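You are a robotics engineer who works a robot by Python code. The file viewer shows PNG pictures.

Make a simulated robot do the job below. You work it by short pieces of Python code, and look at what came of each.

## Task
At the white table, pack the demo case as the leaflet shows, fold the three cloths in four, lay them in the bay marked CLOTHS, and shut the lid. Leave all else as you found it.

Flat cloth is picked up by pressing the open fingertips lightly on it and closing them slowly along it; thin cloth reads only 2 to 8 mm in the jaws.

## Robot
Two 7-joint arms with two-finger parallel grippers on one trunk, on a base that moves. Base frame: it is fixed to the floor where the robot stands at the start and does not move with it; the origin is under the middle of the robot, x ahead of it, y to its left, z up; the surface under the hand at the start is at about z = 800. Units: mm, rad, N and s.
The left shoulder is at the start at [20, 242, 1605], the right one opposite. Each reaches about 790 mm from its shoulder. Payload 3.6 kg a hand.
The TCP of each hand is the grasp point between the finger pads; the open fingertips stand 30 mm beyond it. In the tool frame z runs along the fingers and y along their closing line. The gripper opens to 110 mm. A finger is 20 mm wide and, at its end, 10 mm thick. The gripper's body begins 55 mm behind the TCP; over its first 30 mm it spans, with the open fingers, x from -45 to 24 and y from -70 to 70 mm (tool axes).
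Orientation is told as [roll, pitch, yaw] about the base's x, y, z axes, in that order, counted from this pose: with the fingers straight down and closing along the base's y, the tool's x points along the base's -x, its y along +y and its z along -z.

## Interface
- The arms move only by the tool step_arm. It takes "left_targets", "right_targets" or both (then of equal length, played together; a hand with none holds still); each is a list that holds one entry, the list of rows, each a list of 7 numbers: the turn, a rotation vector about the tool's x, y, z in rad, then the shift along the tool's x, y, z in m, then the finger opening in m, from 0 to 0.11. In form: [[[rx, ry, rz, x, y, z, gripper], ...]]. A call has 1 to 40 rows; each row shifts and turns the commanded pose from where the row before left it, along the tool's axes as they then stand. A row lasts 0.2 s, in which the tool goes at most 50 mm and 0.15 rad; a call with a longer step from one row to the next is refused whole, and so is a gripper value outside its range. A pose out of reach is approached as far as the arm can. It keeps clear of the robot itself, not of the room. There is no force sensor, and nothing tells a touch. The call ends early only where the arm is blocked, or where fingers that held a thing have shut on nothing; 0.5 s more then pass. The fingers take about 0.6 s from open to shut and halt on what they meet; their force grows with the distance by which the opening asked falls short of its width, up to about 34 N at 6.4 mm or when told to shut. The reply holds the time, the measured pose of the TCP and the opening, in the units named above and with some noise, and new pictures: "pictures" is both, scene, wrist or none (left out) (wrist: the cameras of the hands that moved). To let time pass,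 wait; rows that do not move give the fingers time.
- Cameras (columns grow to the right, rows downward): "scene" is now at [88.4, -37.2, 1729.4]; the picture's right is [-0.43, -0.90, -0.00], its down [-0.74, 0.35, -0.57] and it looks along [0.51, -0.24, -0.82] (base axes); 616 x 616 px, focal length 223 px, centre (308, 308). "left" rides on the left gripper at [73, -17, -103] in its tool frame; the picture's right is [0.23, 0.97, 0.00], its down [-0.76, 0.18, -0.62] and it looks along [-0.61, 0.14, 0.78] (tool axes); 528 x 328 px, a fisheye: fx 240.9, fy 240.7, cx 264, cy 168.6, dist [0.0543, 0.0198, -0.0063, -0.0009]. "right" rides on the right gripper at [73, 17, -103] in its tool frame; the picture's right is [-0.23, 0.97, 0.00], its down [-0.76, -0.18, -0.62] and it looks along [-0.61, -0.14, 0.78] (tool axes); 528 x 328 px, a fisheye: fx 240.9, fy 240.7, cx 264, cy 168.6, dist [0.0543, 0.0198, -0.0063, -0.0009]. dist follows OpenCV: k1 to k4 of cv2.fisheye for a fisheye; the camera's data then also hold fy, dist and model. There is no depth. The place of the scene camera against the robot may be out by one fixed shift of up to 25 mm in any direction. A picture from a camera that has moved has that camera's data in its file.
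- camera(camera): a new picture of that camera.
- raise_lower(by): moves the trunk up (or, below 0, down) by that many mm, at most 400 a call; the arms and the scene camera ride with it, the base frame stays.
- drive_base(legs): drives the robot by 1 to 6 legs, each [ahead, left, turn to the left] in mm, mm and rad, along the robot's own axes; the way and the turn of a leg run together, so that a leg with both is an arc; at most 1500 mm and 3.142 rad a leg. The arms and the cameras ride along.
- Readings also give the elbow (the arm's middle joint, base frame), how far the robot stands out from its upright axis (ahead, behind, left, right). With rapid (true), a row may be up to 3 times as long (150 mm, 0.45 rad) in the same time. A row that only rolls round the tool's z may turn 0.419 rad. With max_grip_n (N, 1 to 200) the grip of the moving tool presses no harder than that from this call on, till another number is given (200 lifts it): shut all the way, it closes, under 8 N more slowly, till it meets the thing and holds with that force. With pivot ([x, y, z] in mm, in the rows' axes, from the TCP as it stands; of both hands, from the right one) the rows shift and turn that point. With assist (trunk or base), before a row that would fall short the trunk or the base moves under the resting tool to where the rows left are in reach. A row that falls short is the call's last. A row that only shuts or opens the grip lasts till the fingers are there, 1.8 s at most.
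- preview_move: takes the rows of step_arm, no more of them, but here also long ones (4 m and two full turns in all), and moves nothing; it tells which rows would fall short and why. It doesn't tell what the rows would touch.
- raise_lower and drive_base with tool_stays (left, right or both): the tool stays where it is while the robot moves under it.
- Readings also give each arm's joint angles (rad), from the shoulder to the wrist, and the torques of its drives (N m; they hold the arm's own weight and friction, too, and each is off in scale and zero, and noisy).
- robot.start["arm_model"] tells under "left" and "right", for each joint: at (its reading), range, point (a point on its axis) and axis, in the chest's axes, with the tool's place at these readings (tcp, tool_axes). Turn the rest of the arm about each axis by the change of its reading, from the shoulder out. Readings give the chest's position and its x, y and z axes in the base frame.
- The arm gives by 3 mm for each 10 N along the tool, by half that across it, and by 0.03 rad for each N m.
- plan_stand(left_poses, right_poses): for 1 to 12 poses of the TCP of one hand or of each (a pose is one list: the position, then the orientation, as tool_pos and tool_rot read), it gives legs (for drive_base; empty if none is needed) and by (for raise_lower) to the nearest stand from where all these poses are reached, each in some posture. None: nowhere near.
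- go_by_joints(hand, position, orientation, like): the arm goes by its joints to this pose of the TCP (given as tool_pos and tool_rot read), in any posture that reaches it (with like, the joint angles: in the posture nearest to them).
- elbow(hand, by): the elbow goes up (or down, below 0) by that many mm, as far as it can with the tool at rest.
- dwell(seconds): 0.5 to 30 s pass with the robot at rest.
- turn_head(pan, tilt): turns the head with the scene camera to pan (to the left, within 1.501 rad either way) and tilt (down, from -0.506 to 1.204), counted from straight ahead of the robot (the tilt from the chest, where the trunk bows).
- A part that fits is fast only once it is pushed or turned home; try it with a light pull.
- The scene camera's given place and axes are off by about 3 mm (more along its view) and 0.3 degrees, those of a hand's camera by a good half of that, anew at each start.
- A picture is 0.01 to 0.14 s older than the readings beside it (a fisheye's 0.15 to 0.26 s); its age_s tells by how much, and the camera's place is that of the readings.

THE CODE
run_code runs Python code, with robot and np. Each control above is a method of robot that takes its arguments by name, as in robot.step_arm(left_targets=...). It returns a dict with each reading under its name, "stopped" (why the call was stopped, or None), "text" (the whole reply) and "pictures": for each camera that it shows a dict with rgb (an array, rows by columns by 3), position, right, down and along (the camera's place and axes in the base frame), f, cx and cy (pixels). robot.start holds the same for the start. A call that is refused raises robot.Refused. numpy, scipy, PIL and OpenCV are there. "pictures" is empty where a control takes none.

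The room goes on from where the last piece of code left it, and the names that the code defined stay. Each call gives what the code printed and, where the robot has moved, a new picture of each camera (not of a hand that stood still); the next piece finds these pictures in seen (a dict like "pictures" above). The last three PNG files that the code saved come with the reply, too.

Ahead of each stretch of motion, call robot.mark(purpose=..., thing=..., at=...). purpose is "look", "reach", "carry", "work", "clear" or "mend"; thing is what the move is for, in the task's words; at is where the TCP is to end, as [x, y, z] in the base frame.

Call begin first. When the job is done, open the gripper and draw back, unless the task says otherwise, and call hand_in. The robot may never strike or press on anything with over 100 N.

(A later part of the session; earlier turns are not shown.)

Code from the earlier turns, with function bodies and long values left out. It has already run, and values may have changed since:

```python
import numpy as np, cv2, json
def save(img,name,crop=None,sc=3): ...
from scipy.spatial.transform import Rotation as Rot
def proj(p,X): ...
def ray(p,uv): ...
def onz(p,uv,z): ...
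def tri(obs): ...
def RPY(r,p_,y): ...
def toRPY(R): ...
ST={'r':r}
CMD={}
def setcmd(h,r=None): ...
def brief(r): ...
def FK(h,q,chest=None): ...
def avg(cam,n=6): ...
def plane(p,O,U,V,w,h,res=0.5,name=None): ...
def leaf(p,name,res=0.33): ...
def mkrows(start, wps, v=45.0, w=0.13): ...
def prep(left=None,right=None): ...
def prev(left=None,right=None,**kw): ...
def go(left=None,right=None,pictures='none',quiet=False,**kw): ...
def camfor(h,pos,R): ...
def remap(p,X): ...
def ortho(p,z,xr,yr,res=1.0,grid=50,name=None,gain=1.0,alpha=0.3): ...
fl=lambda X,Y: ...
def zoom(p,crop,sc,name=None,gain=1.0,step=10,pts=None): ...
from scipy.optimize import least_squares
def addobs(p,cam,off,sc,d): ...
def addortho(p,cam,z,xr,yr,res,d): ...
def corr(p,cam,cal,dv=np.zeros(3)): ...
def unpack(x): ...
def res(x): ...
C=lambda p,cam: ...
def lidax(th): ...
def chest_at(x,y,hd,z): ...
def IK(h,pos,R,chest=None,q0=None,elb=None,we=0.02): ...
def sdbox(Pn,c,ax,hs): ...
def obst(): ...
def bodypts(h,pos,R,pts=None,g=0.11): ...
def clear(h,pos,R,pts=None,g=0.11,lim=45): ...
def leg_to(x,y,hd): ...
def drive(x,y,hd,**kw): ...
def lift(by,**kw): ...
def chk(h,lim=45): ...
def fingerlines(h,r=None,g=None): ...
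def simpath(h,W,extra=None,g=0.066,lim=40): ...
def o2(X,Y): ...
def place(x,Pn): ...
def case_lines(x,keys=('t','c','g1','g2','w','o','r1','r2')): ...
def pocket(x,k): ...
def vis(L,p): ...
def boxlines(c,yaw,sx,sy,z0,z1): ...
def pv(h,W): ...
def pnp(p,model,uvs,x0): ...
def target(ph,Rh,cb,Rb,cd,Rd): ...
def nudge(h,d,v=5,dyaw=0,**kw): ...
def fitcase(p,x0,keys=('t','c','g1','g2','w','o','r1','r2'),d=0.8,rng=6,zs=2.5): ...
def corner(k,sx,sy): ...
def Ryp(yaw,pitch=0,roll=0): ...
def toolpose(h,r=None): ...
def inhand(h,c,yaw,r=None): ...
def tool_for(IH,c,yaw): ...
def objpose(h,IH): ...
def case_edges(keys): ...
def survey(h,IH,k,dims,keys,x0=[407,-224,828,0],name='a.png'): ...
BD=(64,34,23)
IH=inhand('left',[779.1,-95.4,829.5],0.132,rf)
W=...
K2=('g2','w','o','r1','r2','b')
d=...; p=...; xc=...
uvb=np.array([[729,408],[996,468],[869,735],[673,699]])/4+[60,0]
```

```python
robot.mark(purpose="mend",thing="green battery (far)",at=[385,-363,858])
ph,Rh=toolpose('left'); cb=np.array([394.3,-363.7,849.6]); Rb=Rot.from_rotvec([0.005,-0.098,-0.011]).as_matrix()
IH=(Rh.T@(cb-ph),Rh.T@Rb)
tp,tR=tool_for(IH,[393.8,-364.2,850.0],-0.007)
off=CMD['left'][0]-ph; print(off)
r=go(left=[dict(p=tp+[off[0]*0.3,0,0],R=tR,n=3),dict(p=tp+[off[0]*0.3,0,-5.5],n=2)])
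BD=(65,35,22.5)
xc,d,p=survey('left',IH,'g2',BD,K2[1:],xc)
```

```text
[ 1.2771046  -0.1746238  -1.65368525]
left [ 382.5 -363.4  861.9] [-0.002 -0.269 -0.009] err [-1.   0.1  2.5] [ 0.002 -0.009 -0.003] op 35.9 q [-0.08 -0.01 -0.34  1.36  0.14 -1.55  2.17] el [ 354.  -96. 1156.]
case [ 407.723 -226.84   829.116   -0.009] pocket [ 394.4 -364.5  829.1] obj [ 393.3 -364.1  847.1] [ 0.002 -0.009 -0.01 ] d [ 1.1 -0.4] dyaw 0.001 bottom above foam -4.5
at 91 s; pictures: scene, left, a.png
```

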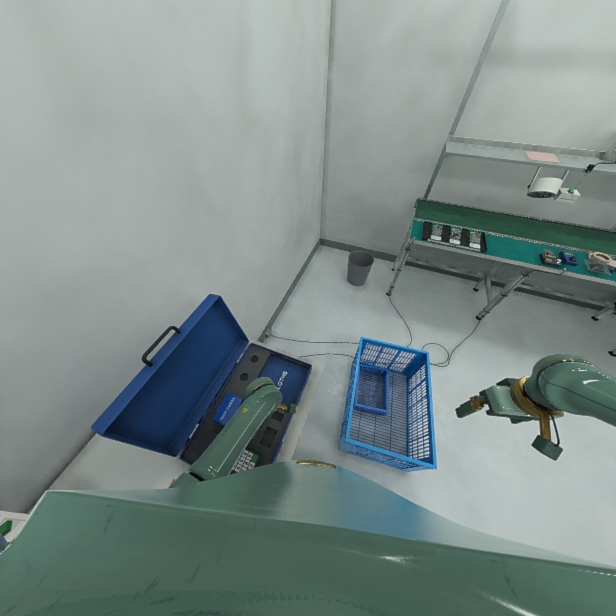

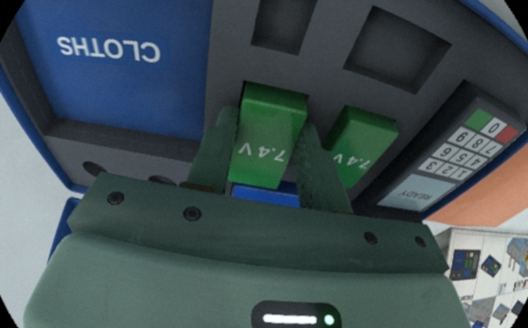

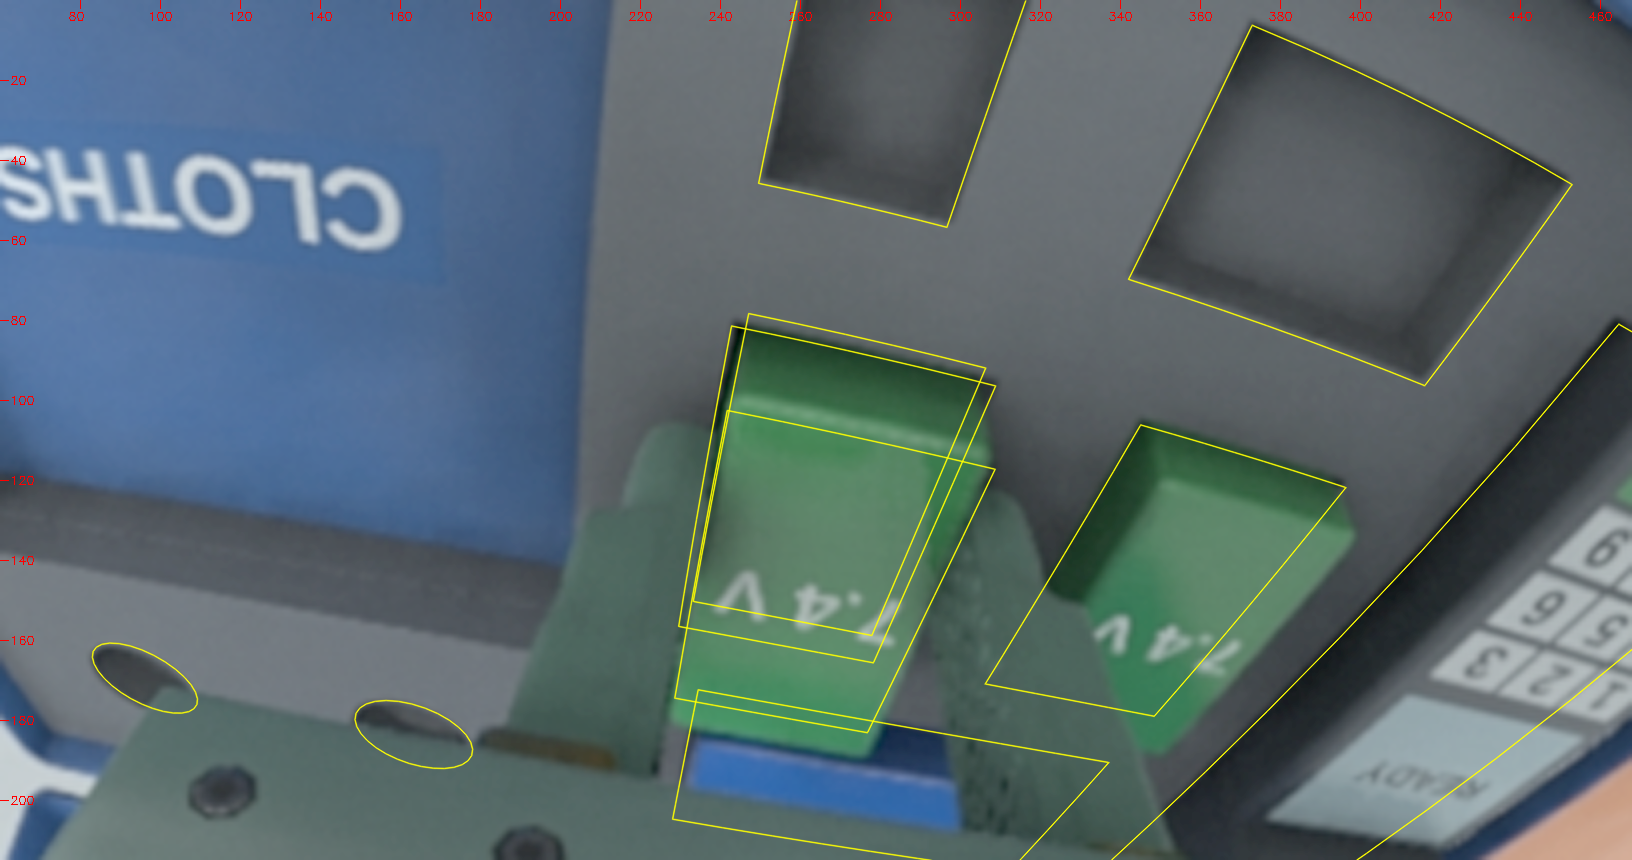

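```python
uvb=np.array([[731,394],[990,452],[868,758],[668,722]])/4+[60,0]
for dims in ((65,35),(66,35),(66,36)):
    Mb=[[-dims[0]/2,-dims[1]/2,0],[-dims[0]/2,dims[1]/2,0],[dims[0]/2,dims[1]/2,0],[dims[0]/2,-dims[1]/2,0]]
    xb,e=pnp(p,Mb,uvb,[394,-364,850,0,0,0]); Rb=Rot.from_rotvec(xb[3:]).as_matrix()
    print(dims,xb.round(3),round(e,2),'far bottom',(xb[:3]+Rb@[dims[0]/2,0,-22.5]).round(1),'near bottom',(xb[:3]+Rb@[-dims[0]/2,0,-22.5]).round(1))
print(pocket(xc,'g2')+[34,0,0],pocket(xc,'g2')-[34,0,0]); print(ST['r']['left_joint torques'])
sc=C(avg('scene',5),'scene'); zoom(sc,(200,360,320,480),8,'b.png',1.5)
```

```text
(65, 35) [ 393.758 -364.123  847.571    0.005   -0.148   -0.009] 0.51 far bottom [ 429.2 -364.3  830.1] near bottom [ 364.9 -363.7  820.5]
(66, 35) [ 394.2   -364.09   847.329    0.008   -0.134   -0.007] 0.68 far bottom [ 429.9 -364.2  829.5] near bottom [ 364.5 -363.7  820.6]
(66, 36) [ 396.506 -363.72   845.085    0.003   -0.16    -0.011] 0.36 far bottom [ 432.7 -364.   828.1] near bottom [ 367.5 -363.3  817.6]
[ 428.40923501 -364.52188896  829.11644466] [ 360.40923501 -364.52188896  829.11644466]
[4.8, -2.6, -0.22, 4.82, 0.29, 0.57, -0.01]
at 91 s; pictures: b.png
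```

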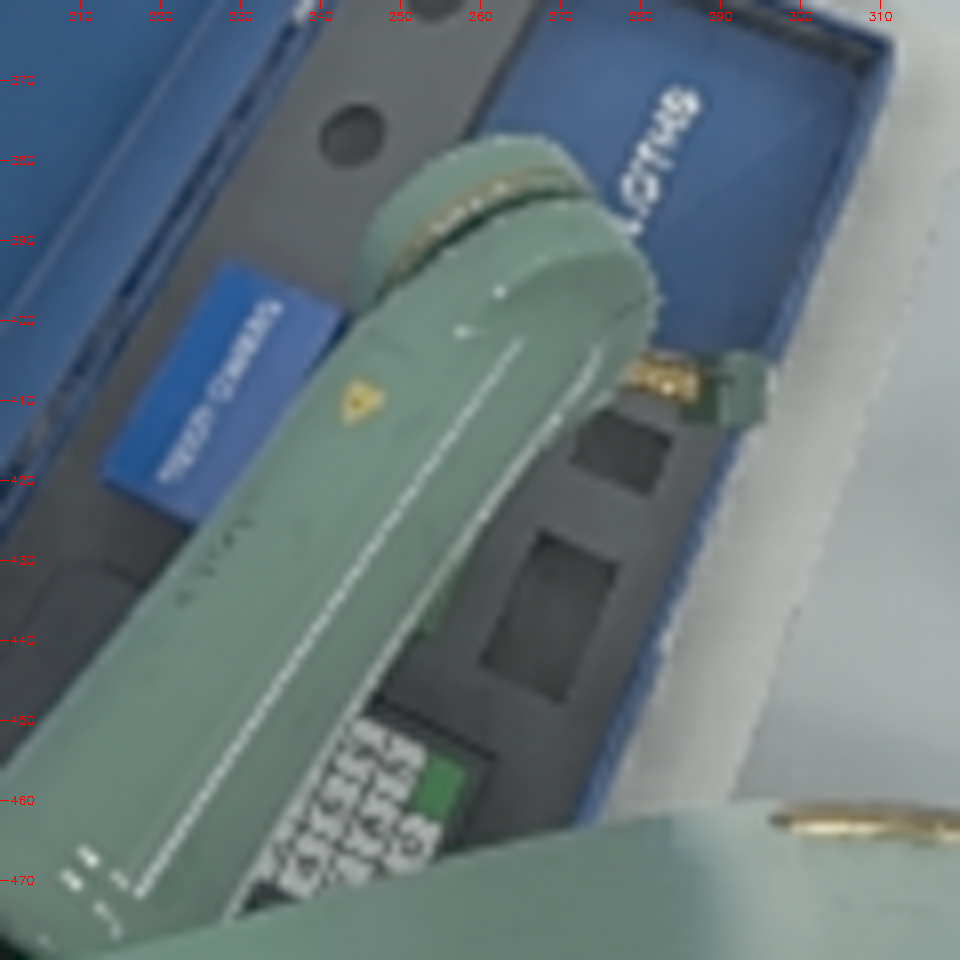

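```python
r=nudge('left',[-4.0,0,3.0],v=3)
xc,d,p=survey('left',IH,'g2',BD,K2[1:],xc)
Mb=[[-32.5,-17.5,0],[-32.5,17.5,0],[32.5,17.5,0],[32.5,-17.5,0]]
xb,e=pnp(p,Mb,uvb,[394,-364,850,0,0,0]); Rb=Rot.from_rotvec(xb[3:]).as_matrix()
print(xb.round(3),'far bottom',(xb[:3]+Rb@[32.5,0,-22.5]).round(1),'far edge',pocket(xc,'g2')+[34,0,0])
```

```text
left [ 379.4 -363.3  862.1] [-0.003 -0.26  -0.009] err [-0.1  0.2 -0.3] [ 0.001  0.    -0.004] op 35.6 q [-0.09 -0.01 -0.34  1.37  0.14 -1.56  2.17] el [ 352.  -95. 1156.]
case [ 405.56  -226.392  831.429   -0.004] pocket [ 393.  -364.1  831.4] obj [ 390.1 -364.   847.2] [ 0.001  0.    -0.011] d [ 2.9 -0.1] dyaw 0.007 bottom above foam -6.7
[ 390.558 -364.001  847.837    0.004   -0.141   -0.009] far bottom [ 425.9 -364.2  830.1] far edge [ 426.97997078 -364.14291607  831.42910882]
at 92 s; pictures: scene, left, a.png
```

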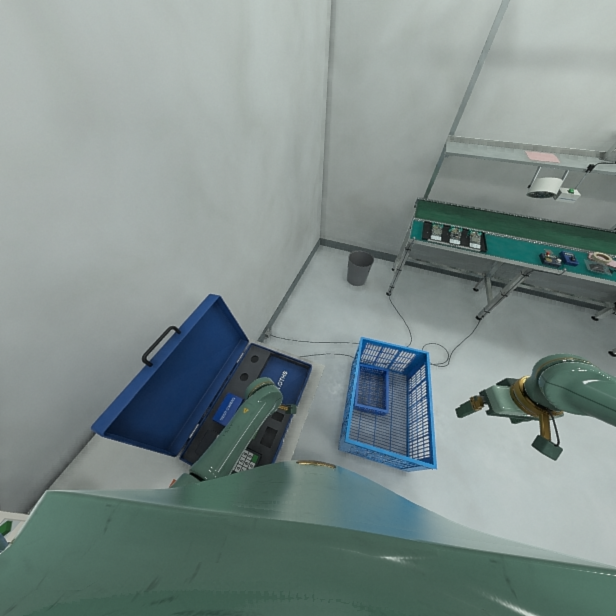

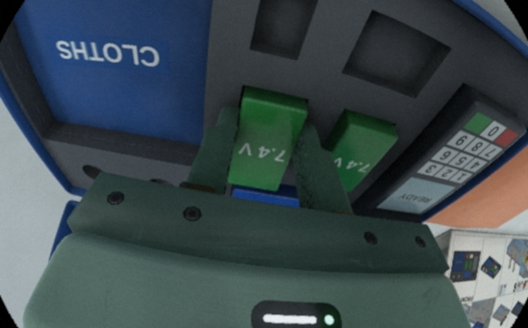

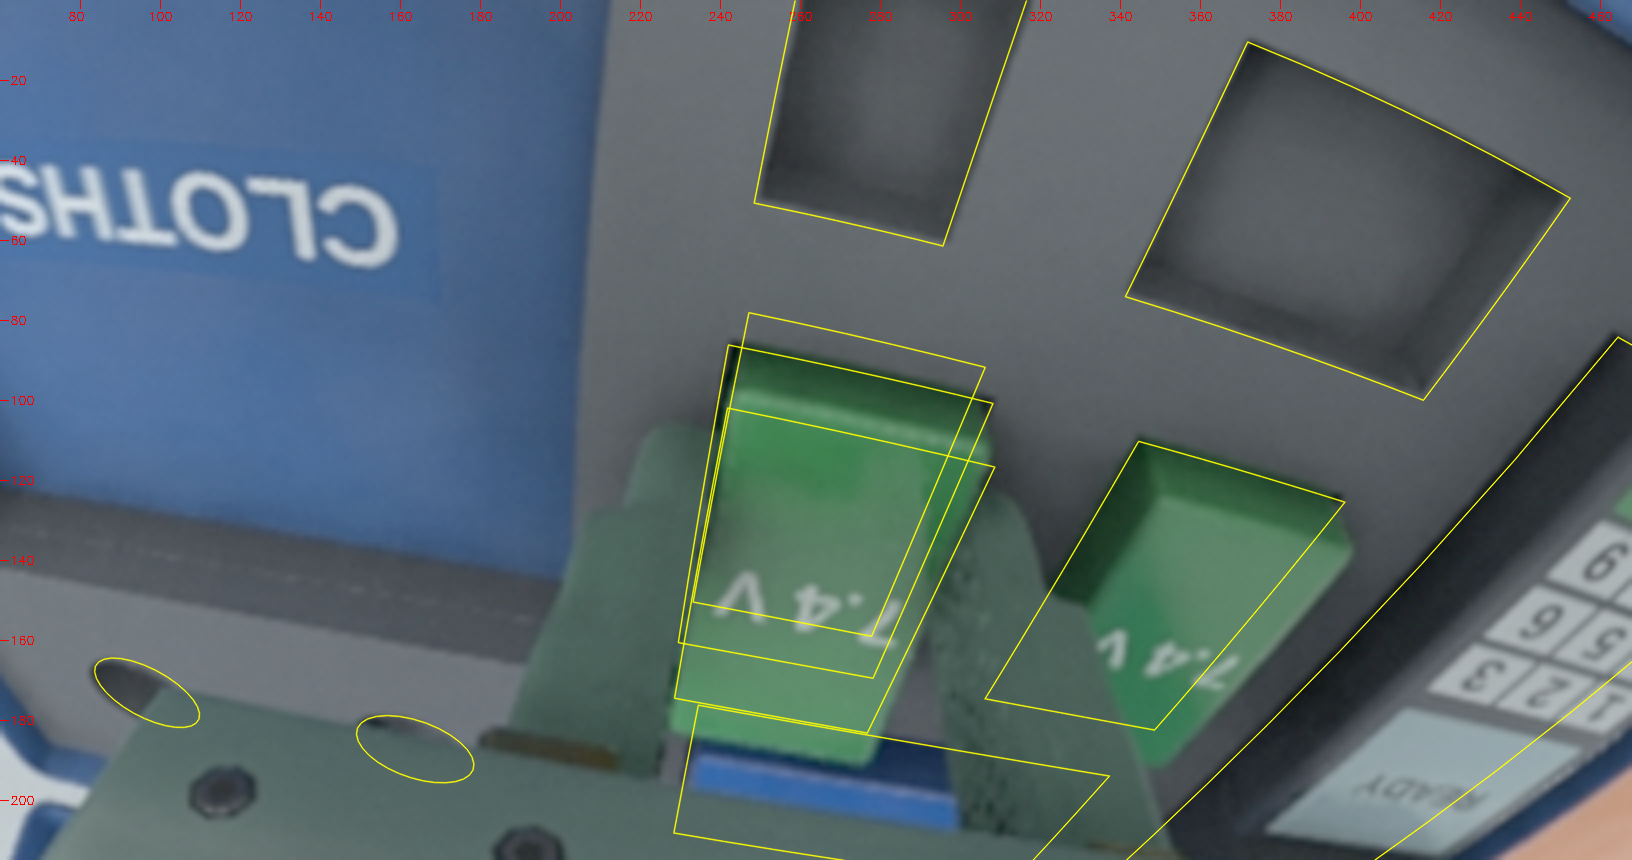

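```python
r=go(left=[dict(g=0.045,n=1),dict(n=2)])
p=C(avg('left',5),'left'); zoom(p,(200,60,420,215),6,'a.png',1.8)
```

```text
left [ 380.1 -363.3  861.9] [-0.003 -0.262 -0.009] err [ 0.6  0.2 -0.5] [ 0.001 -0.002 -0.004] op 45.5 q [-0.09 -0.01 -0.34  1.36  0.14 -1.55  2.17] el [ 353.  -95. 1156.]
at 93 s; pictures: scene, left, a.png
```

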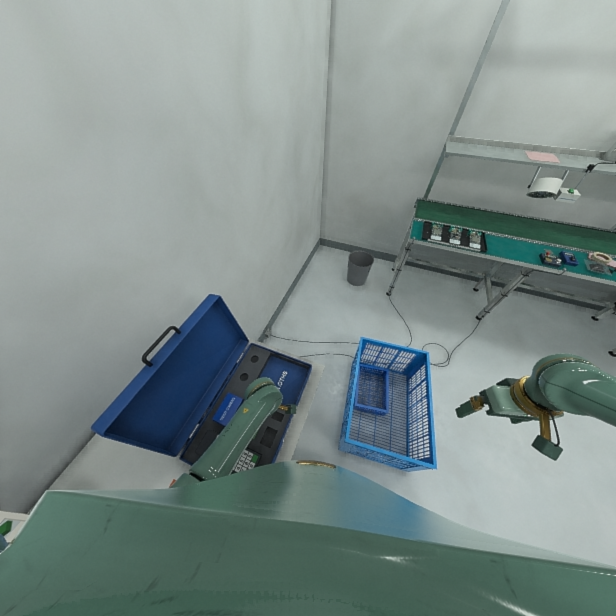

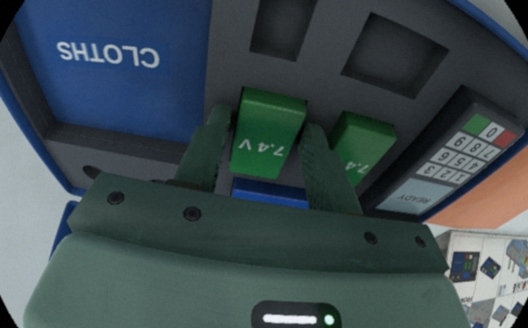

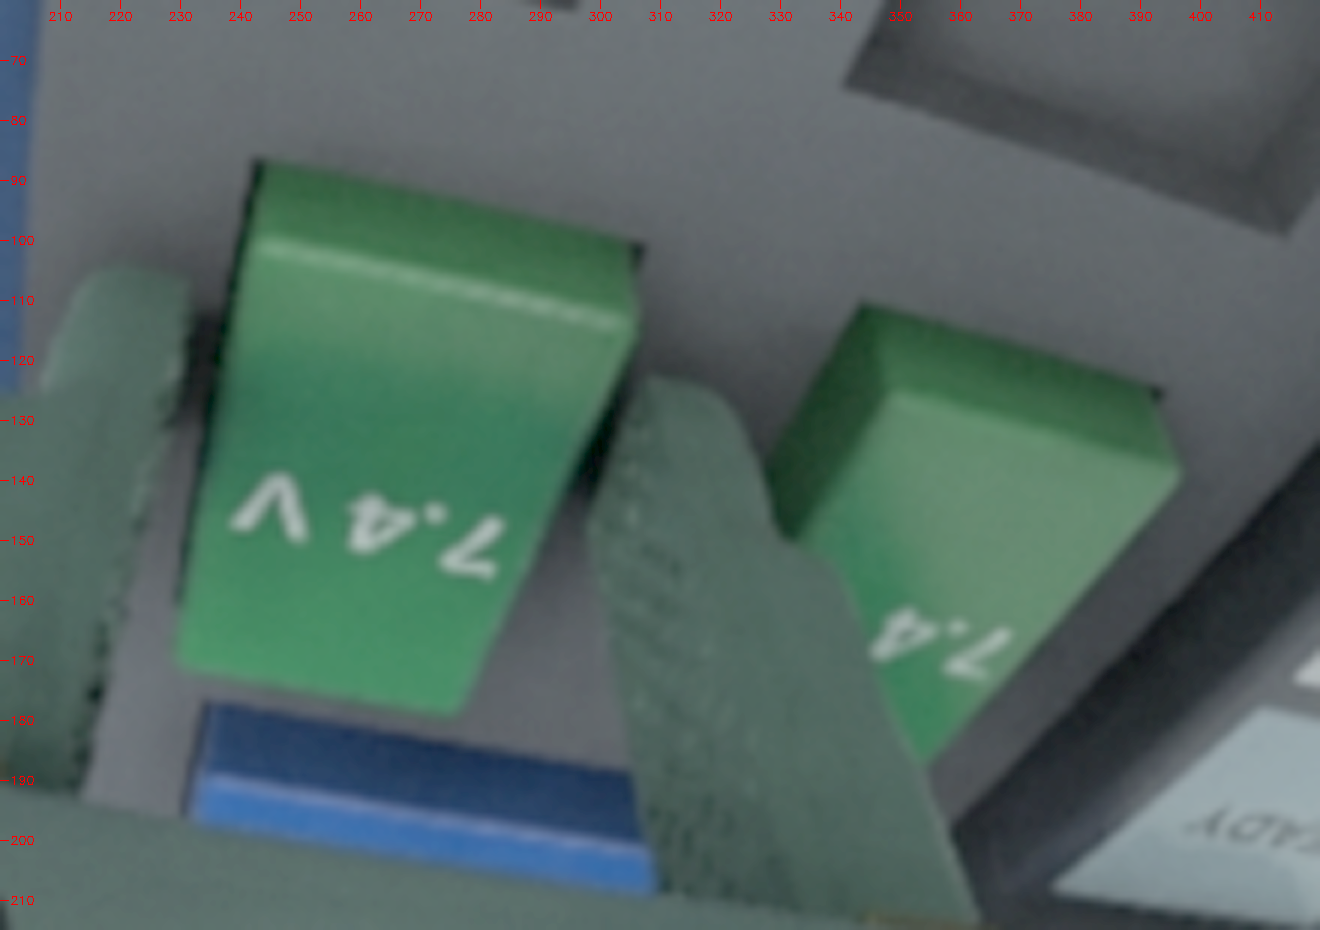

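```python
Rw=Ryp(-np.pi,-0.35)
W=[dict(p=[378,-363,905],v=25),dict(p=[440,-230,960],R=Ryp(-0.7,-0.2),g=0.07),dict(p=[490,-90,1020],R=Ryp(-1.5,-0.1)),dict(p=[585,-55,1095],R=Ryp(-2.3,-0.15)),dict(p=[678,-80,1100],R=Rw)]
W2=[dict(p=[680,-200,1090]),dict(p=[680,-335,1075])]
print(pv('left',W+W2)); simpath('left',W+W2,g=0.07,lim=35)
```

```text
(36, 'every row is in reach')
[ 379. -363.  884.] 0.0 [-0.1 -0.  -0.3  1.5  0.2 -1.6  2.2] [ 346.  -88. 1157.] [(14, 'fing', 'case')]
[ 378. -363.  905.] 0.0 [-0.1 -0.  -0.3  1.6  0.2 -1.7  2.2] [ 339.  -81. 1158.] []
[ 388. -341.  914.] 0.0 [-0.2  0.  -0.3  1.7  0.2 -1.7  2.1] [ 354.  -52. 1159.] []
[ 399. -319.  923.] 0.0 [-0.3  0.1 -0.3  1.8  0.3 -1.7  2. ] [ 373.  -25. 1164.] []
[ 409. -296.  932.] 0.0 [-0.4  0.2 -0.3  1.9  0.4 -1.7  1.9] [ 394.    1. 1172.] []
[ 419. -274.  942.] 0.0 [-0.4  0.3 -0.3  2.   0.4 -1.7  1.8] [ 419.   25. 1185.] []
[ 430. -252.  951.] 0.0 [-0.5  0.4 -0.3  2.1  0.5 -1.6  1.7] [ 445.   47. 1201.] []
[ 440. -230.  960.] 0.0 [-0.6  0.5 -0.3  2.1  0.5 -1.6  1.6] [ 473.   67. 1223.] []
[ 447. -210.  969.] 0.0 [-0.6  0.6 -0.3  2.2  0.5 -1.5  1.5] [ 498.   80. 1245.] []
[ 454. -190.  977.] 0.0 [-0.7  0.7 -0.3  2.2  0.6 -1.4  1.5] [ 523.   89. 1270.] []
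[ 461. -170.  986.] 0.0 [-0.8  0.8 -0.3  2.3  0.6 -1.3  1.4] [ 547.   95. 1298.] [(34, 'body', 'lid')]
[ 469. -150.  994.] 0.0 [-0.9  0.9 -0.3  2.3  0.5 -1.3  1.3] [ 571.   96. 1328.] [(28, 'body', 'lid')]
[ 476. -130. 1003.] 0.0 [-1.   1.1 -0.2  2.3  0.5 -1.1  1.3] [ 593.   92. 1360.] [(26, 'body', 'lid')]
[ 483. -110. 1011.] 0.0 [-1.1  1.2 -0.1  2.3  0.5 -1.   1.2] [ 613.   82. 1391.] [(29, 'body', 'lid')]
[ 490.  -90. 1020.] 0.0 [-1.2  1.5 -0.3  2.3  0.2 -0.9  1.5] [ 658.   12. 1429.] []
[ 504.  -85. 1031.] 0.0 [-1.1  1.7 -0.4  2.3  0.  -0.8  1.7] [ 673.  -37. 1454.] [(32, 'body', 'lid')]
[ 517.  -80. 1041.] 0.0 [-1.1  1.8 -0.6  2.3 -0.1 -0.8  1.8] [ 678.  -68. 1474.] [(28, 'body', 'lid')]
[ 531.  -75. 1052.] 0.0 [-1.   1.9 -0.7  2.3 -0.3 -0.7  1.9] [ 678.  -89. 1491.] [(30, 'body', 'lid')]
[ 544.  -70. 1063.] 0.0 [-1.   2.  -0.8  2.3 -0.5 -0.7  1.9] [ 676. -103. 1508.] []
[ 558.  -65. 1074.] 0.0 [-0.9  2.  -0.9  2.3 -0.6 -0.6  1.9] [ 674. -113. 1523.] []
[ 571.  -60. 1084.] 0.0 [-0.9  2.1 -0.9  2.3 -0.8 -0.6  2. ] [ 670. -120. 1537.] []
[ 585.  -55. 1095.] 0.0 [-0.8  2.1 -1.   2.3 -1.  -0.6  2.1] [ 667. -127. 1550.] []
[ 598.  -59. 1096.] 0.0 [-0.8  2.1 -1.   2.2 -1.2 -0.5  2.2] [ 665. -134. 1553.] []
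[ 612.  -62. 1096.] 0.0 [-0.9  2.2 -1.   2.1 -1.4 -0.5  2.3] [ 663. -147. 1552.] []
[ 625.  -66. 1097.] 0.0 [-1.   2.2 -0.9  2.1 -1.6 -0.6  2.4] [ 661. -163. 1548.] []
[ 638.  -69. 1098.] 0.0 [-1.   2.2 -0.9  2.  -1.7 -0.7  2.5] [ 659. -178. 1542.] []
[ 651.  -73. 1099.] 0.0 [-1.1  2.3 -0.9  1.9 -1.8 -0.7  2.6] [ 656. -190. 1536.] []
[ 665.  -76. 1099.] 0.0 [-1.1  2.3 -0.9  1.9 -1.9 -0.8  2.6] [ 655. -199. 1530.] []
[ 678.  -80. 1100.] 0.0 [-1.2  2.3 -0.8  1.8 -2.  -0.9  2.6] [ 655. -200. 1527.] [(21, 'cam', 'wall')]
[ 679. -120. 1097.] 0.0 [-1.2  2.3 -0.8  1.8 -2.1 -0.8  2.8] [ 647. -216. 1531.] [(20, 'cam', 'wall')]
[ 679. -160. 1093.] 0.0 [-1.2  2.4 -0.7  1.7 -2.1 -0.8  2.9] [ 641. -229. 1533.] [(19, 'cam', 'wall')]
[ 680. -200. 1090.] 3.6 [-1.2  2.4 -0.6  1.7 -2.2 -0.8  3. ] [ 635. -240. 1536.] [(19, 'cam', 'wall')]
[ 680. -234. 1086.] 13.4 [-1.2  2.4 -0.6  1.7 -2.2 -0.7  3. ] [ 628. -250. 1538.] [(19, 'cam', 'wall')]
[ 680. -268. 1082.] 23.8 [-1.2  2.5 -0.5  1.7 -2.1 -0.7  3. ] [ 622. -259. 1541.] [(19, 'cam', 'wall')]
[ 680. -301. 1079.] 34.7 [-1.2  2.5 -0.5  1.7 -2.1 -0.6  3. ] [ 616. -267. 1542.] [(19, 'cam', 'wall')]
[ 680. -335. 1075.] 46.2 [-1.2  2.5 -0.4  1.7 -2.1 -0.6  3. ] [ 611. -274. 1544.] [(19, 'cam', 'wall')]
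at 93 s; pictures: scene
```

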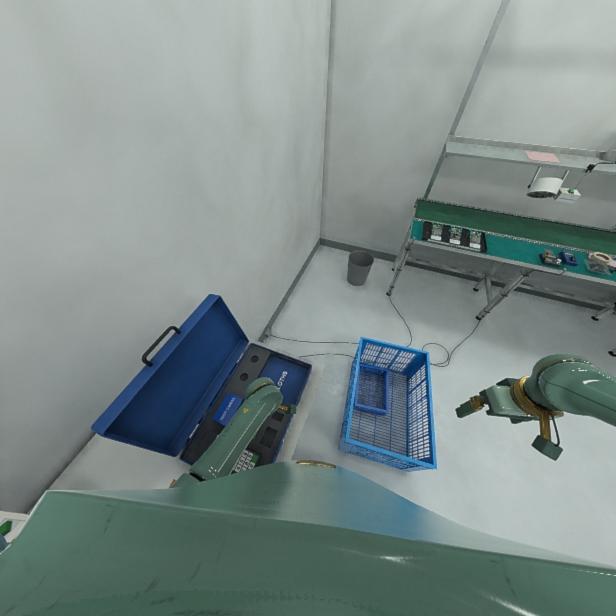

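```python
W=[dict(p=[378,-363,905],v=25),dict(p=[440,-220,960],R=Ryp(-0.1,-0.25),g=0.07),dict(p=[500,-75,1015],R=Ryp(-0.2,-0.25)),dict(p=[595,-50,1085],R=Ryp(-0.7,-0.15)),dict(p=[690,-75,1110],R=Ryp(-1.9,-0.15)),dict(p=[678,-190,1100],R=Rw)]
W2=[dict(p=[678,-335,1075])]
print(pv('left',W+W2)); simpath('left',W+W2,g=0.07,lim=35)
```

```text
(38, 'every row is in reach')
[ 379. -363.  884.] 0.0 [-0.1 -0.  -0.3  1.5  0.2 -1.6  2.2] [ 346.  -88. 1157.] [(14, 'fing', 'case')]
[ 378. -363.  905.] 0.0 [-0.1 -0.  -0.3  1.6  0.2 -1.7  2.2] [ 339.  -81. 1158.] []
[ 394. -327.  919.] 0.0 [-0.3  0.  -0.3  1.7  0.2 -1.8  2.1] [ 346.  -42. 1161.] []
[ 409. -292.  932.] 0.0 [-0.4  0.1 -0.2  1.9  0.3 -1.8  2.1] [ 356.   -4. 1169.] []
[ 424. -256.  946.] 0.0 [-0.5  0.1 -0.2  2.   0.3 -1.8  2. ] [ 368.   32. 1183.] []
[ 440. -220.  960.] 0.0 [-0.6  0.2 -0.2  2.1  0.4 -1.7  2. ] [ 383.   68. 1202.] []
[ 455. -184.  974.] 0.0 [-0.7  0.3 -0.1  2.2  0.4 -1.7  2. ] [ 399.  103. 1228.] []
[ 470. -148.  988.] 0.0 [-0.9  0.4 -0.   2.3  0.4 -1.6  1.9] [ 417.  135. 1261.] []
[ 485. -111. 1001.] 0.0 [-1.   0.4  0.   2.3  0.4 -1.5  1.9] [ 434.  162. 1302.] []
[ 500.  -75. 1015.] 0.0 [-1.2  0.2  0.2  2.4  0.5 -1.3  1.6] [ 375.  183. 1324.] []
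[ 524.  -69. 1032.] 0.0 [-1.2  0.2  0.4  2.4  0.7 -1.3  1.3] [ 360.  183. 1324.] []
[ 548.  -62. 1050.] 0.0 [-1.2  0.2  0.6  2.4  0.9 -1.4  1. ] [ 365.  185. 1326.] []
[ 571.  -56. 1068.] 0.0 [-1.2  0.2  0.7  2.4  1.1 -1.5  0.9] [ 377.  186. 1329.] []
[ 595.  -50. 1085.] 0.0 [-1.2  0.3  0.8  2.3  1.2 -1.5  0.7] [ 394.  187. 1333.] []
[ 604.  -52. 1088.] 0.0 [-1.2  0.3  0.8  2.3  1.3 -1.5  0.6] [ 405.  187. 1335.] []
[ 614.  -55. 1090.] 0.0 [-1.2  0.3  0.9  2.3  1.3 -1.5  0.5] [ 416.  186. 1337.] []
[ 624.  -58. 1092.] 0.0 [-1.2  0.4  0.9  2.2  1.4 -1.5  0.3] [ 428.  184. 1340.] []
[ 633.  -60. 1095.] 0.0 [-1.2  0.4  0.9  2.2  1.4 -1.5  0.2] [ 439.  183. 1342.] []
[ 642.  -62. 1098.] 0.0 [-1.2  0.4  0.9  2.2  1.5 -1.5  0.1] [ 451.  181. 1345.] []
[ 652.  -65. 1100.] 0.0 [-1.2  0.5  0.9  2.1  1.5 -1.5 -0. ] [ 463.  178. 1347.] []
[ 662.  -68. 1102.] 0.0 [-1.1  0.5  0.9  2.1  1.6 -1.5 -0.2] [ 474.  174. 1349.] []
[ 671.  -70. 1105.] 0.0 [-1.1  0.6  0.9  2.1  1.6 -1.6 -0.3] [ 485.  170. 1351.] []
[ 680.  -72. 1108.] 0.0 [-1.1  0.6  1.   2.   1.7 -1.6 -0.4] [ 496.  166. 1353.] []
[ 690.  -75. 1110.] 0.0 [-1.1  0.6  1.   2.   1.7 -1.6 -0.5] [ 507.  161. 1354.] []
[ 689.  -86. 1109.] 0.0 [-1.1  0.7  0.9  2.   1.8 -1.6 -0.6] [ 517.  154. 1352.] []
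[ 688.  -98. 1108.] 0.0 [-1.1  0.7  0.9  1.9  1.8 -1.6 -0.7] [ 527.  147. 1351.] []
[ 686. -110. 1107.] 0.0 [-1.1  0.7  0.9  1.9  1.8 -1.7 -0.8] [ 538.  139. 1350.] []
[ 685. -121. 1106.] 0.0 [-1.   0.8  0.9  1.9  1.9 -1.7 -0.9] [ 549.  130. 1349.] []
[ 684. -132. 1105.] 0.0 [-1.   0.8  0.8  1.9  1.9 -1.7 -1. ] [ 560.  120. 1348.] []
[ 683. -144. 1104.] 0.0 [-1.   0.9  0.8  1.8  1.9 -1.7 -1.1] [ 571.  109. 1348.] []
[ 682. -156. 1103.] 0.0 [-0.9  0.9  0.7  1.8  2.  -1.8 -1.2] [ 582.   98. 1348.] [(34, 'cam', 'wall')]
[ 680. -167. 1102.] 0.0 [-0.9  1.   0.7  1.8  2.  -1.8 -1.3] [ 592.   85. 1349.] [(28, 'cam', 'wall')]
[ 679. -178. 1101.] 0.0 [-0.8  1.   0.6  1.8  2.  -1.8 -1.3] [ 603.   72. 1349.] [(24, 'cam', 'wall'), (33, 'fing', 'lid')]
[ 678. -190. 1100.] 0.0 [-0.8  1.1  0.5  1.7  2.  -1.8 -1.4] [ 612.   58. 1350.] [(21, 'cam', 'wall'), (34, 'fing', 'lid')]
[ 678. -226. 1094.] 0.0 [-0.6  1.1  0.4  1.7  2.  -1.8 -1.4] [ 627.   28. 1347.] [(21, 'cam', 'wall')]
[ 678. -262. 1088.] 0.0 [-0.3  1.1  0.1  1.6  2.  -1.8 -1.4] [ 632.   -4. 1332.] [(21, 'cam', 'wall')]
[ 678. -299. 1081.] 0.0 [-0.1  1.1 -0.   1.5  2.  -1.9 -1.3] [ 631.  -37. 1312.] [(21, 'cam', 'wall')]
[ 678. -335. 1075.] 0.0 [ 0.1  1.  -0.1  1.4  2.  -2.  -1.3] [ 625.  -74. 1295.] [(21, 'cam', 'wall')]
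at 93 s; pictures: scene
```

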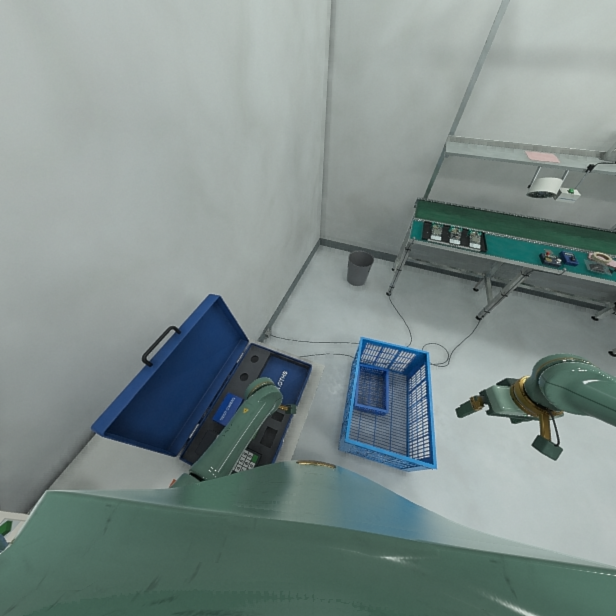

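```python
robot.mark(purpose="reach",thing="white part behind the lid",at=[665,-355,852])
r=go(left=W+[dict(p=[678,-260,1088])]); chk('left')
pe=C(avg('left',6),'left'); print(pe['position'])
ortho(pe,800,(540,760),(-600,-150),0.35,grid=20,name='a.png',gain=1.4)
```

```text
left [ 678.4 -260.4 1088. ] [-0.009 -0.351 -3.14 ] err [ 0.4 -0.4  0. ] [ 0.008  0.001 -0.001] op 69.7 q [-0.25  0.94  0.27  1.6   2.   -2.09 -1.25] el [ 607.   -7. 1290.]
clear [(20, 'cam', 'wall'), (37, 'fing', 'lid'), (43, 'wrist', 'wall')]
[ 780.9576969  -243.76367277 1159.84749403]
at 101 s; pictures: scene, left, a.png
```

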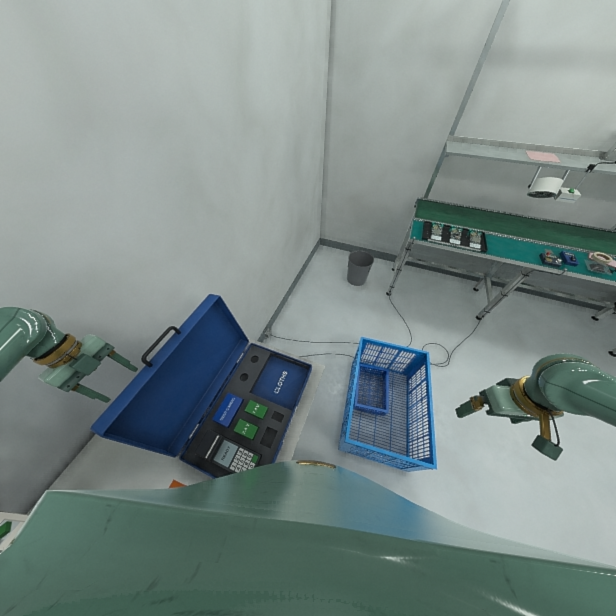

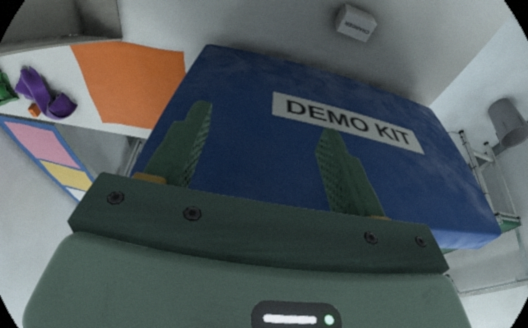

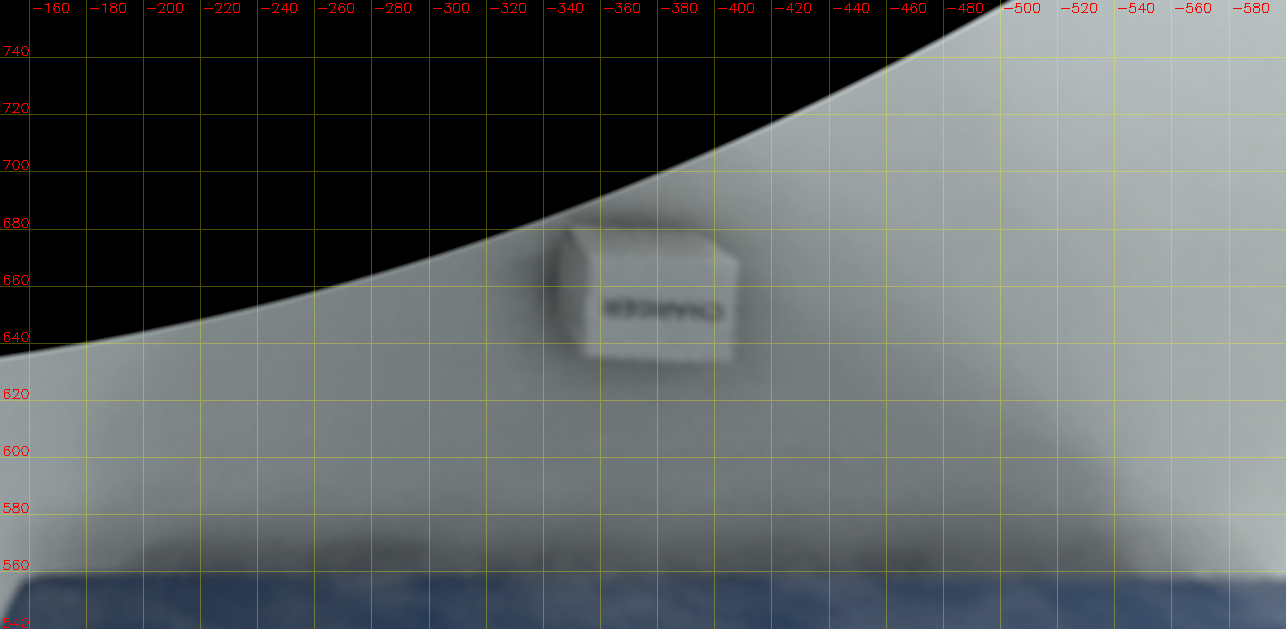

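```python
Rw=Ryp(-np.pi-0.05,-0.35)
r=go(left=[dict(p=[680,-368,1070],R=Rw,g=0.072)]); chk('left')
r=robot.elbow(hand='left',by=170); ST['r']=r; brief(r); chk('left')
for dz in (-100,-145,-190):
    ch=(np.array(r['chest position'])+[0,0,dz],np.array(r['chest axes']).T); q=np.array(r['left_joint angles'])
    for pos in np.linspace([680,-368,1070+dz],[673,-370,845],5):
        q,e,pts=IK('left',pos,Rw,ch,q0=q)
    print(dz,q.round(2),round(e,1),pts[3].round(),clear('left',pos,Rw,pts,0.07))
```

```text
left [ 681.  -367.6 1069.9] [-0.002 -0.351  3.098] err [ 1.   0.4 -0.1] [0.002 0.001 0.006] op 72.7 q [ 0.29  0.8  -0.08  1.25  1.86 -2.16 -1.28] el [ 604. -120. 1268.]
clear [(17, 'cam', 'wall'), (40, 'fing', 'lid'), (41, 'wrist', 'wall'), (42, 'body', 'handle')]
left [ 680.9 -368.2 1069.8] [-0.002 -0.349  3.093] op 72.7 q [ 1.46  1.14 -2.21  1.25  2.52 -1.16 -1.78] el [ 669. -163. 1434.]
right [-174.1 -513.4 1068. ] [ 0.005  0.004 -1.305] op 109.9 q [ 0.28  1.33 -0.86  2.03  1.47 -1.39  1.1 ] el [-376. -345. 1381.]
stopped: None t 104.7
clear [(17, 'cam', 'wall'), (40, 'fing', 'lid'), (41, 'body', 'handle'), (41, 'wrist', 'wall')]
-100 [ 1.02  0.84 -2.06  0.75  2.74 -1.07 -2.1 ] 0.0 [ 622. -215. 1236.] [(13, 'fing', 'table'), (22, 'fore', 'handle'), (24, 'fore', 'lid'), (25, 'cam', 'wall')]
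-145 [ 1.19  0.97 -2.14  1.    2.63 -1.04 -1.98] 0.0 [ 647. -198. 1235.] [(13, 'fing', 'table'), (25, 'cam', 'wall'), (34, 'fore', 'lid'), (39, 'fore', 'handle')]
-190 [ 1.35  1.07 -2.19  1.18  2.55 -1.08 -1.85] 0.0 [ 662. -179. 1224.] [(13, 'fing', 'table'), (25, 'cam', 'wall'), (38, 'fore', 'lid')]
at 105 s; pictures: scene, left
```

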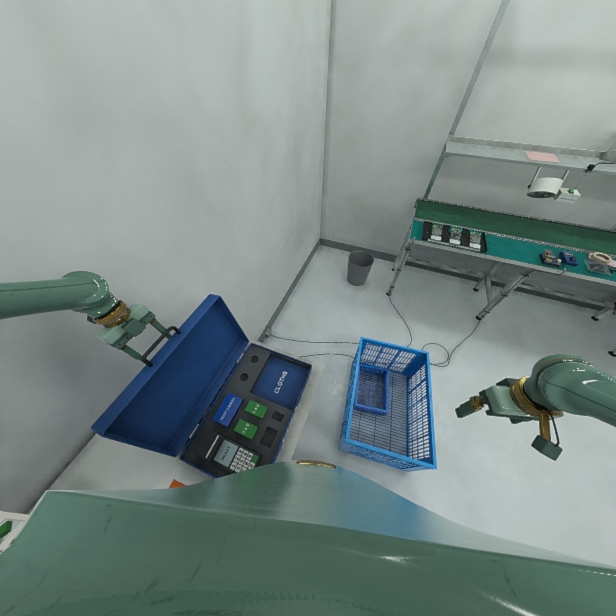

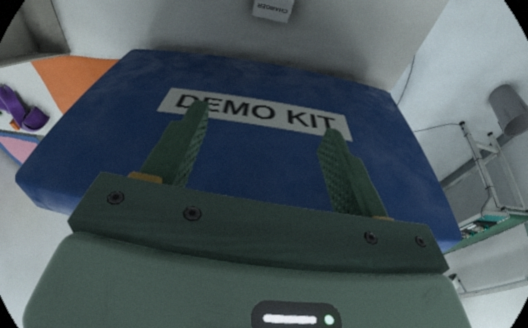

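```python
r=lift(-145); chk('left')
pe=C(avg('left',6),'left'); print(pe['position'])
ortho(pe,830,(620,720),(-420,-320),0.11,grid=10,name='a.png',gain=1.4)
```

```text
[450.0, 310.0, 600.0, 610.0] chest [131.2, -154.1, 1324.9] [0.2671, -0.9622, -0.0521]
left [ 680.3 -367.2  924.7] [-0.002 -0.349  3.093] op 72.7 q [ 0.8   1.23 -1.2   1.33  2.19 -1.44 -1.54] el [ 670. -125. 1236.]
right [-174.1 -513.3  924.2] [ 0.005  0.002 -1.305] op 109.9 q [ 0.26  1.37 -0.85  2.08  1.44 -1.35  1.11] el [-377. -354. 1246.]
stopped: None t 107.0
clear [(18, 'cam', 'wall'), (42, 'wrist', 'wall'), (44, 'body', 'lid')]
[ 783.36438811 -355.35664302  996.74640317]
at 107 s; pictures: scene, right, left, a.png
```

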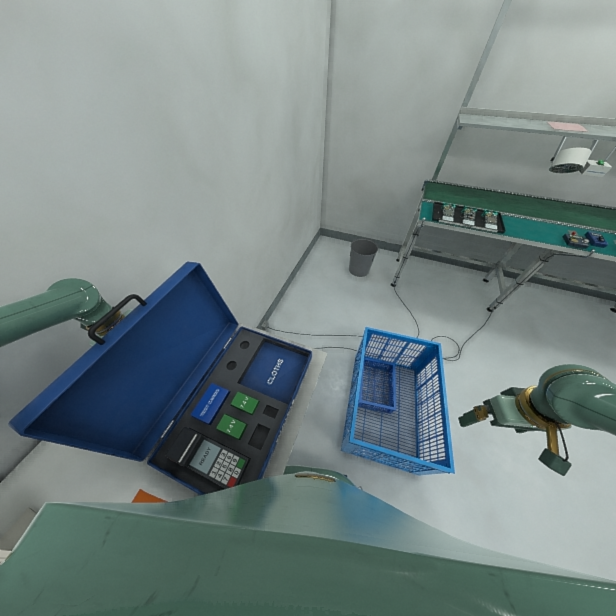

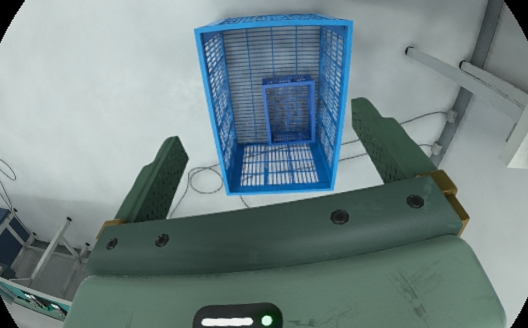

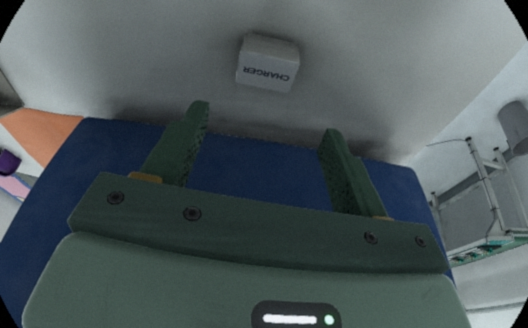

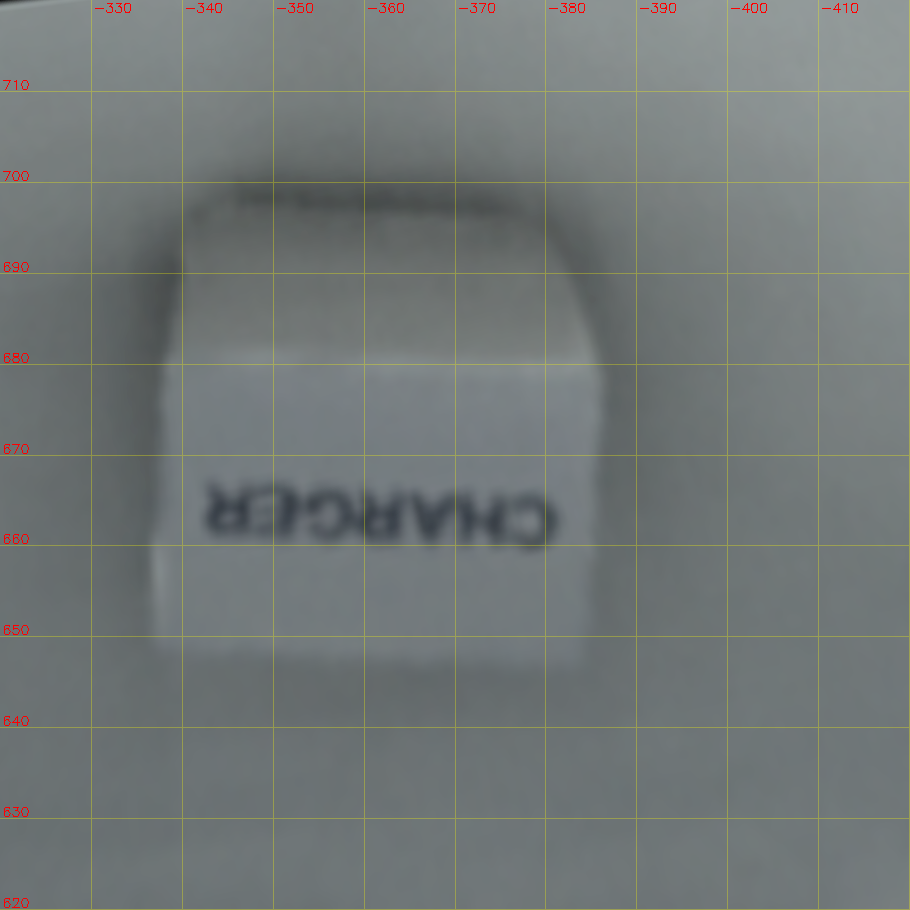

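```python
Rw=Ryp(-np.pi-0.04,-0.35)
W=[dict(p=[679,-361.5,880],R=Rw,g=0.07,v=25),dict(p=[677.5,-361.5,847],v=17)]
simpath('left',W,g=0.07,lim=40)
r=go(left=W[:1]); chk('left')
pe2=C(avg('left',6),'left'); print(pe2['position'])
ortho(pe2,834,(620,720),(-420,-320),0.11,grid=10,name='a.png',gain=1.4)
```

```text
[ 680. -364.  902.] 0.0 [ 0.8  1.2 -1.2  1.3  2.2 -1.4 -1.6] [ 666. -129. 1225.] [(18, 'cam', 'wall')]
[ 679. -362.  880.] 0.0 [ 0.7  1.2 -1.2  1.2  2.2 -1.4 -1.6] [ 662. -134. 1213.] [(19, 'cam', 'wall')]
[ 678. -362.  864.] 0.0 [ 0.7  1.1 -1.2  1.2  2.1 -1.3 -1.7] [ 657. -140. 1203.] [(20, 'cam', 'wall'), (32, 'fing', 'table'), (38, 'fore', 'lid')]
[ 678. -362.  847.] 0.0 [ 0.7  1.1 -1.2  1.1  2.1 -1.3 -1.7] [ 652. -146. 1193.] [(15, 'fing', 'table'), (21, 'cam', 'wall'), (29, 'fore', 'lid')]
left [ 678.8 -361.9  879.5] [-0.003 -0.351  3.1  ] err [-0.2 -0.4 -0.5] [ 0.003  0.001 -0.003] op 69.7 q [ 0.73  1.15 -1.2   1.22  2.15 -1.36 -1.63] el [ 661. -134. 1212.]
clear [(19, 'cam', 'wall'), (43, 'wrist', 'wall')]
[ 782.06343488 -349.15765611  951.34666386]
at 108 s; pictures: scene, left, a.png
```

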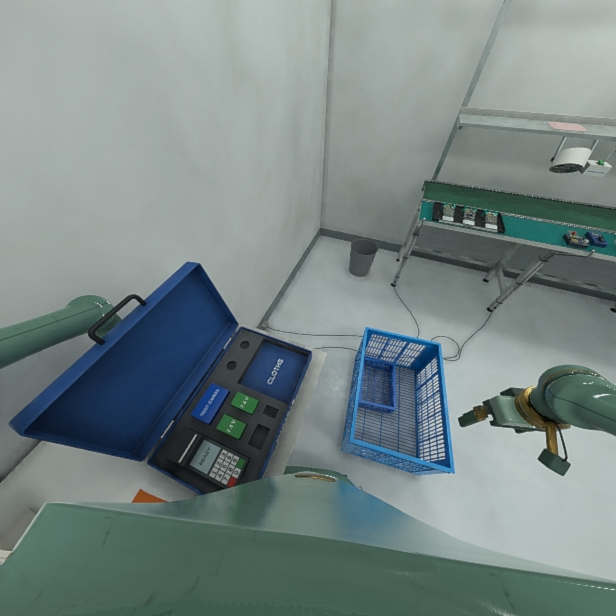

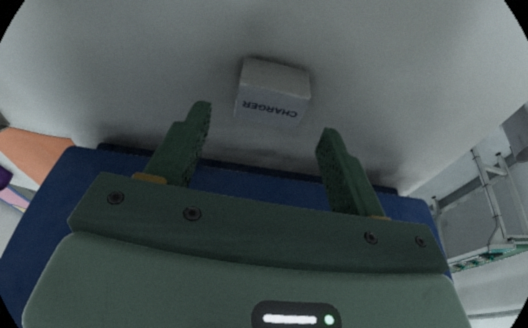

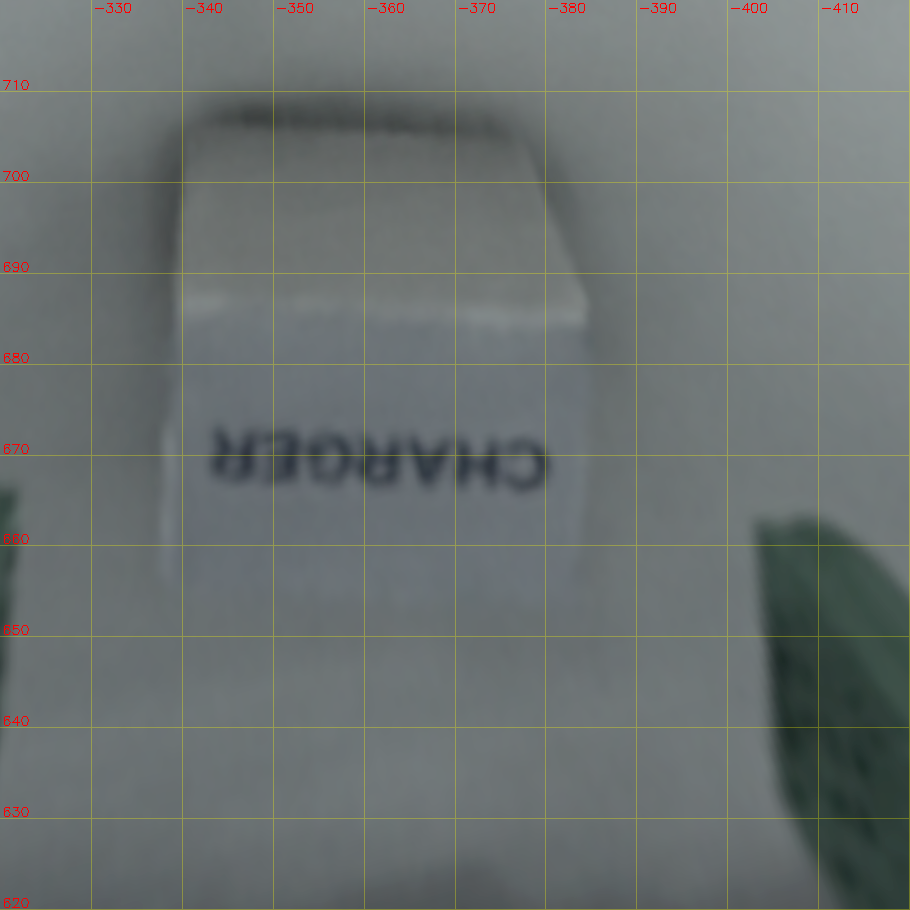

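```python
r=go(left=[dict(p=[677.3,-361.8,845.5],v=17)]); chk('left')
r=go(left=[dict(g=0.0,n=1),dict(n=1)],max_grip_n=16)
pf=C(avg('left',8),'left'); rf=ST['r']; print(pf['position'])
ortho(pf,831,(630,720),(-410,-320),0.1,grid=10,name='a.png',gain=1.4)
zoom(pf,(205,60,345,190),7,'b.png',1.5)
```

```text
left [ 676.5 -362.   844.8] [-0.004 -0.349  3.1  ] err [-0.8 -0.2 -0.7] [ 0.004 -0.001 -0.003] op 69.7 q [ 0.69  1.07 -1.19  1.1   2.13 -1.32 -1.71] el [ 650. -147. 1190.]
clear [(13, 'fing', 'table'), (22, 'cam', 'wall'), (27, 'fore', 'lid')]
left [ 677.5 -362.4  844.9] [-0.005 -0.351  3.099] err [ 0.2 -0.6 -0.6] [ 0.005  0.001 -0.004] op 47.4 q [ 0.69  1.06 -1.19  1.09  2.13 -1.32 -1.71] el [ 650. -148. 1190.]
[ 780.56352526 -349.8576407   916.94691589]
at 111 s; pictures: scene, left, a.png, b.png
```

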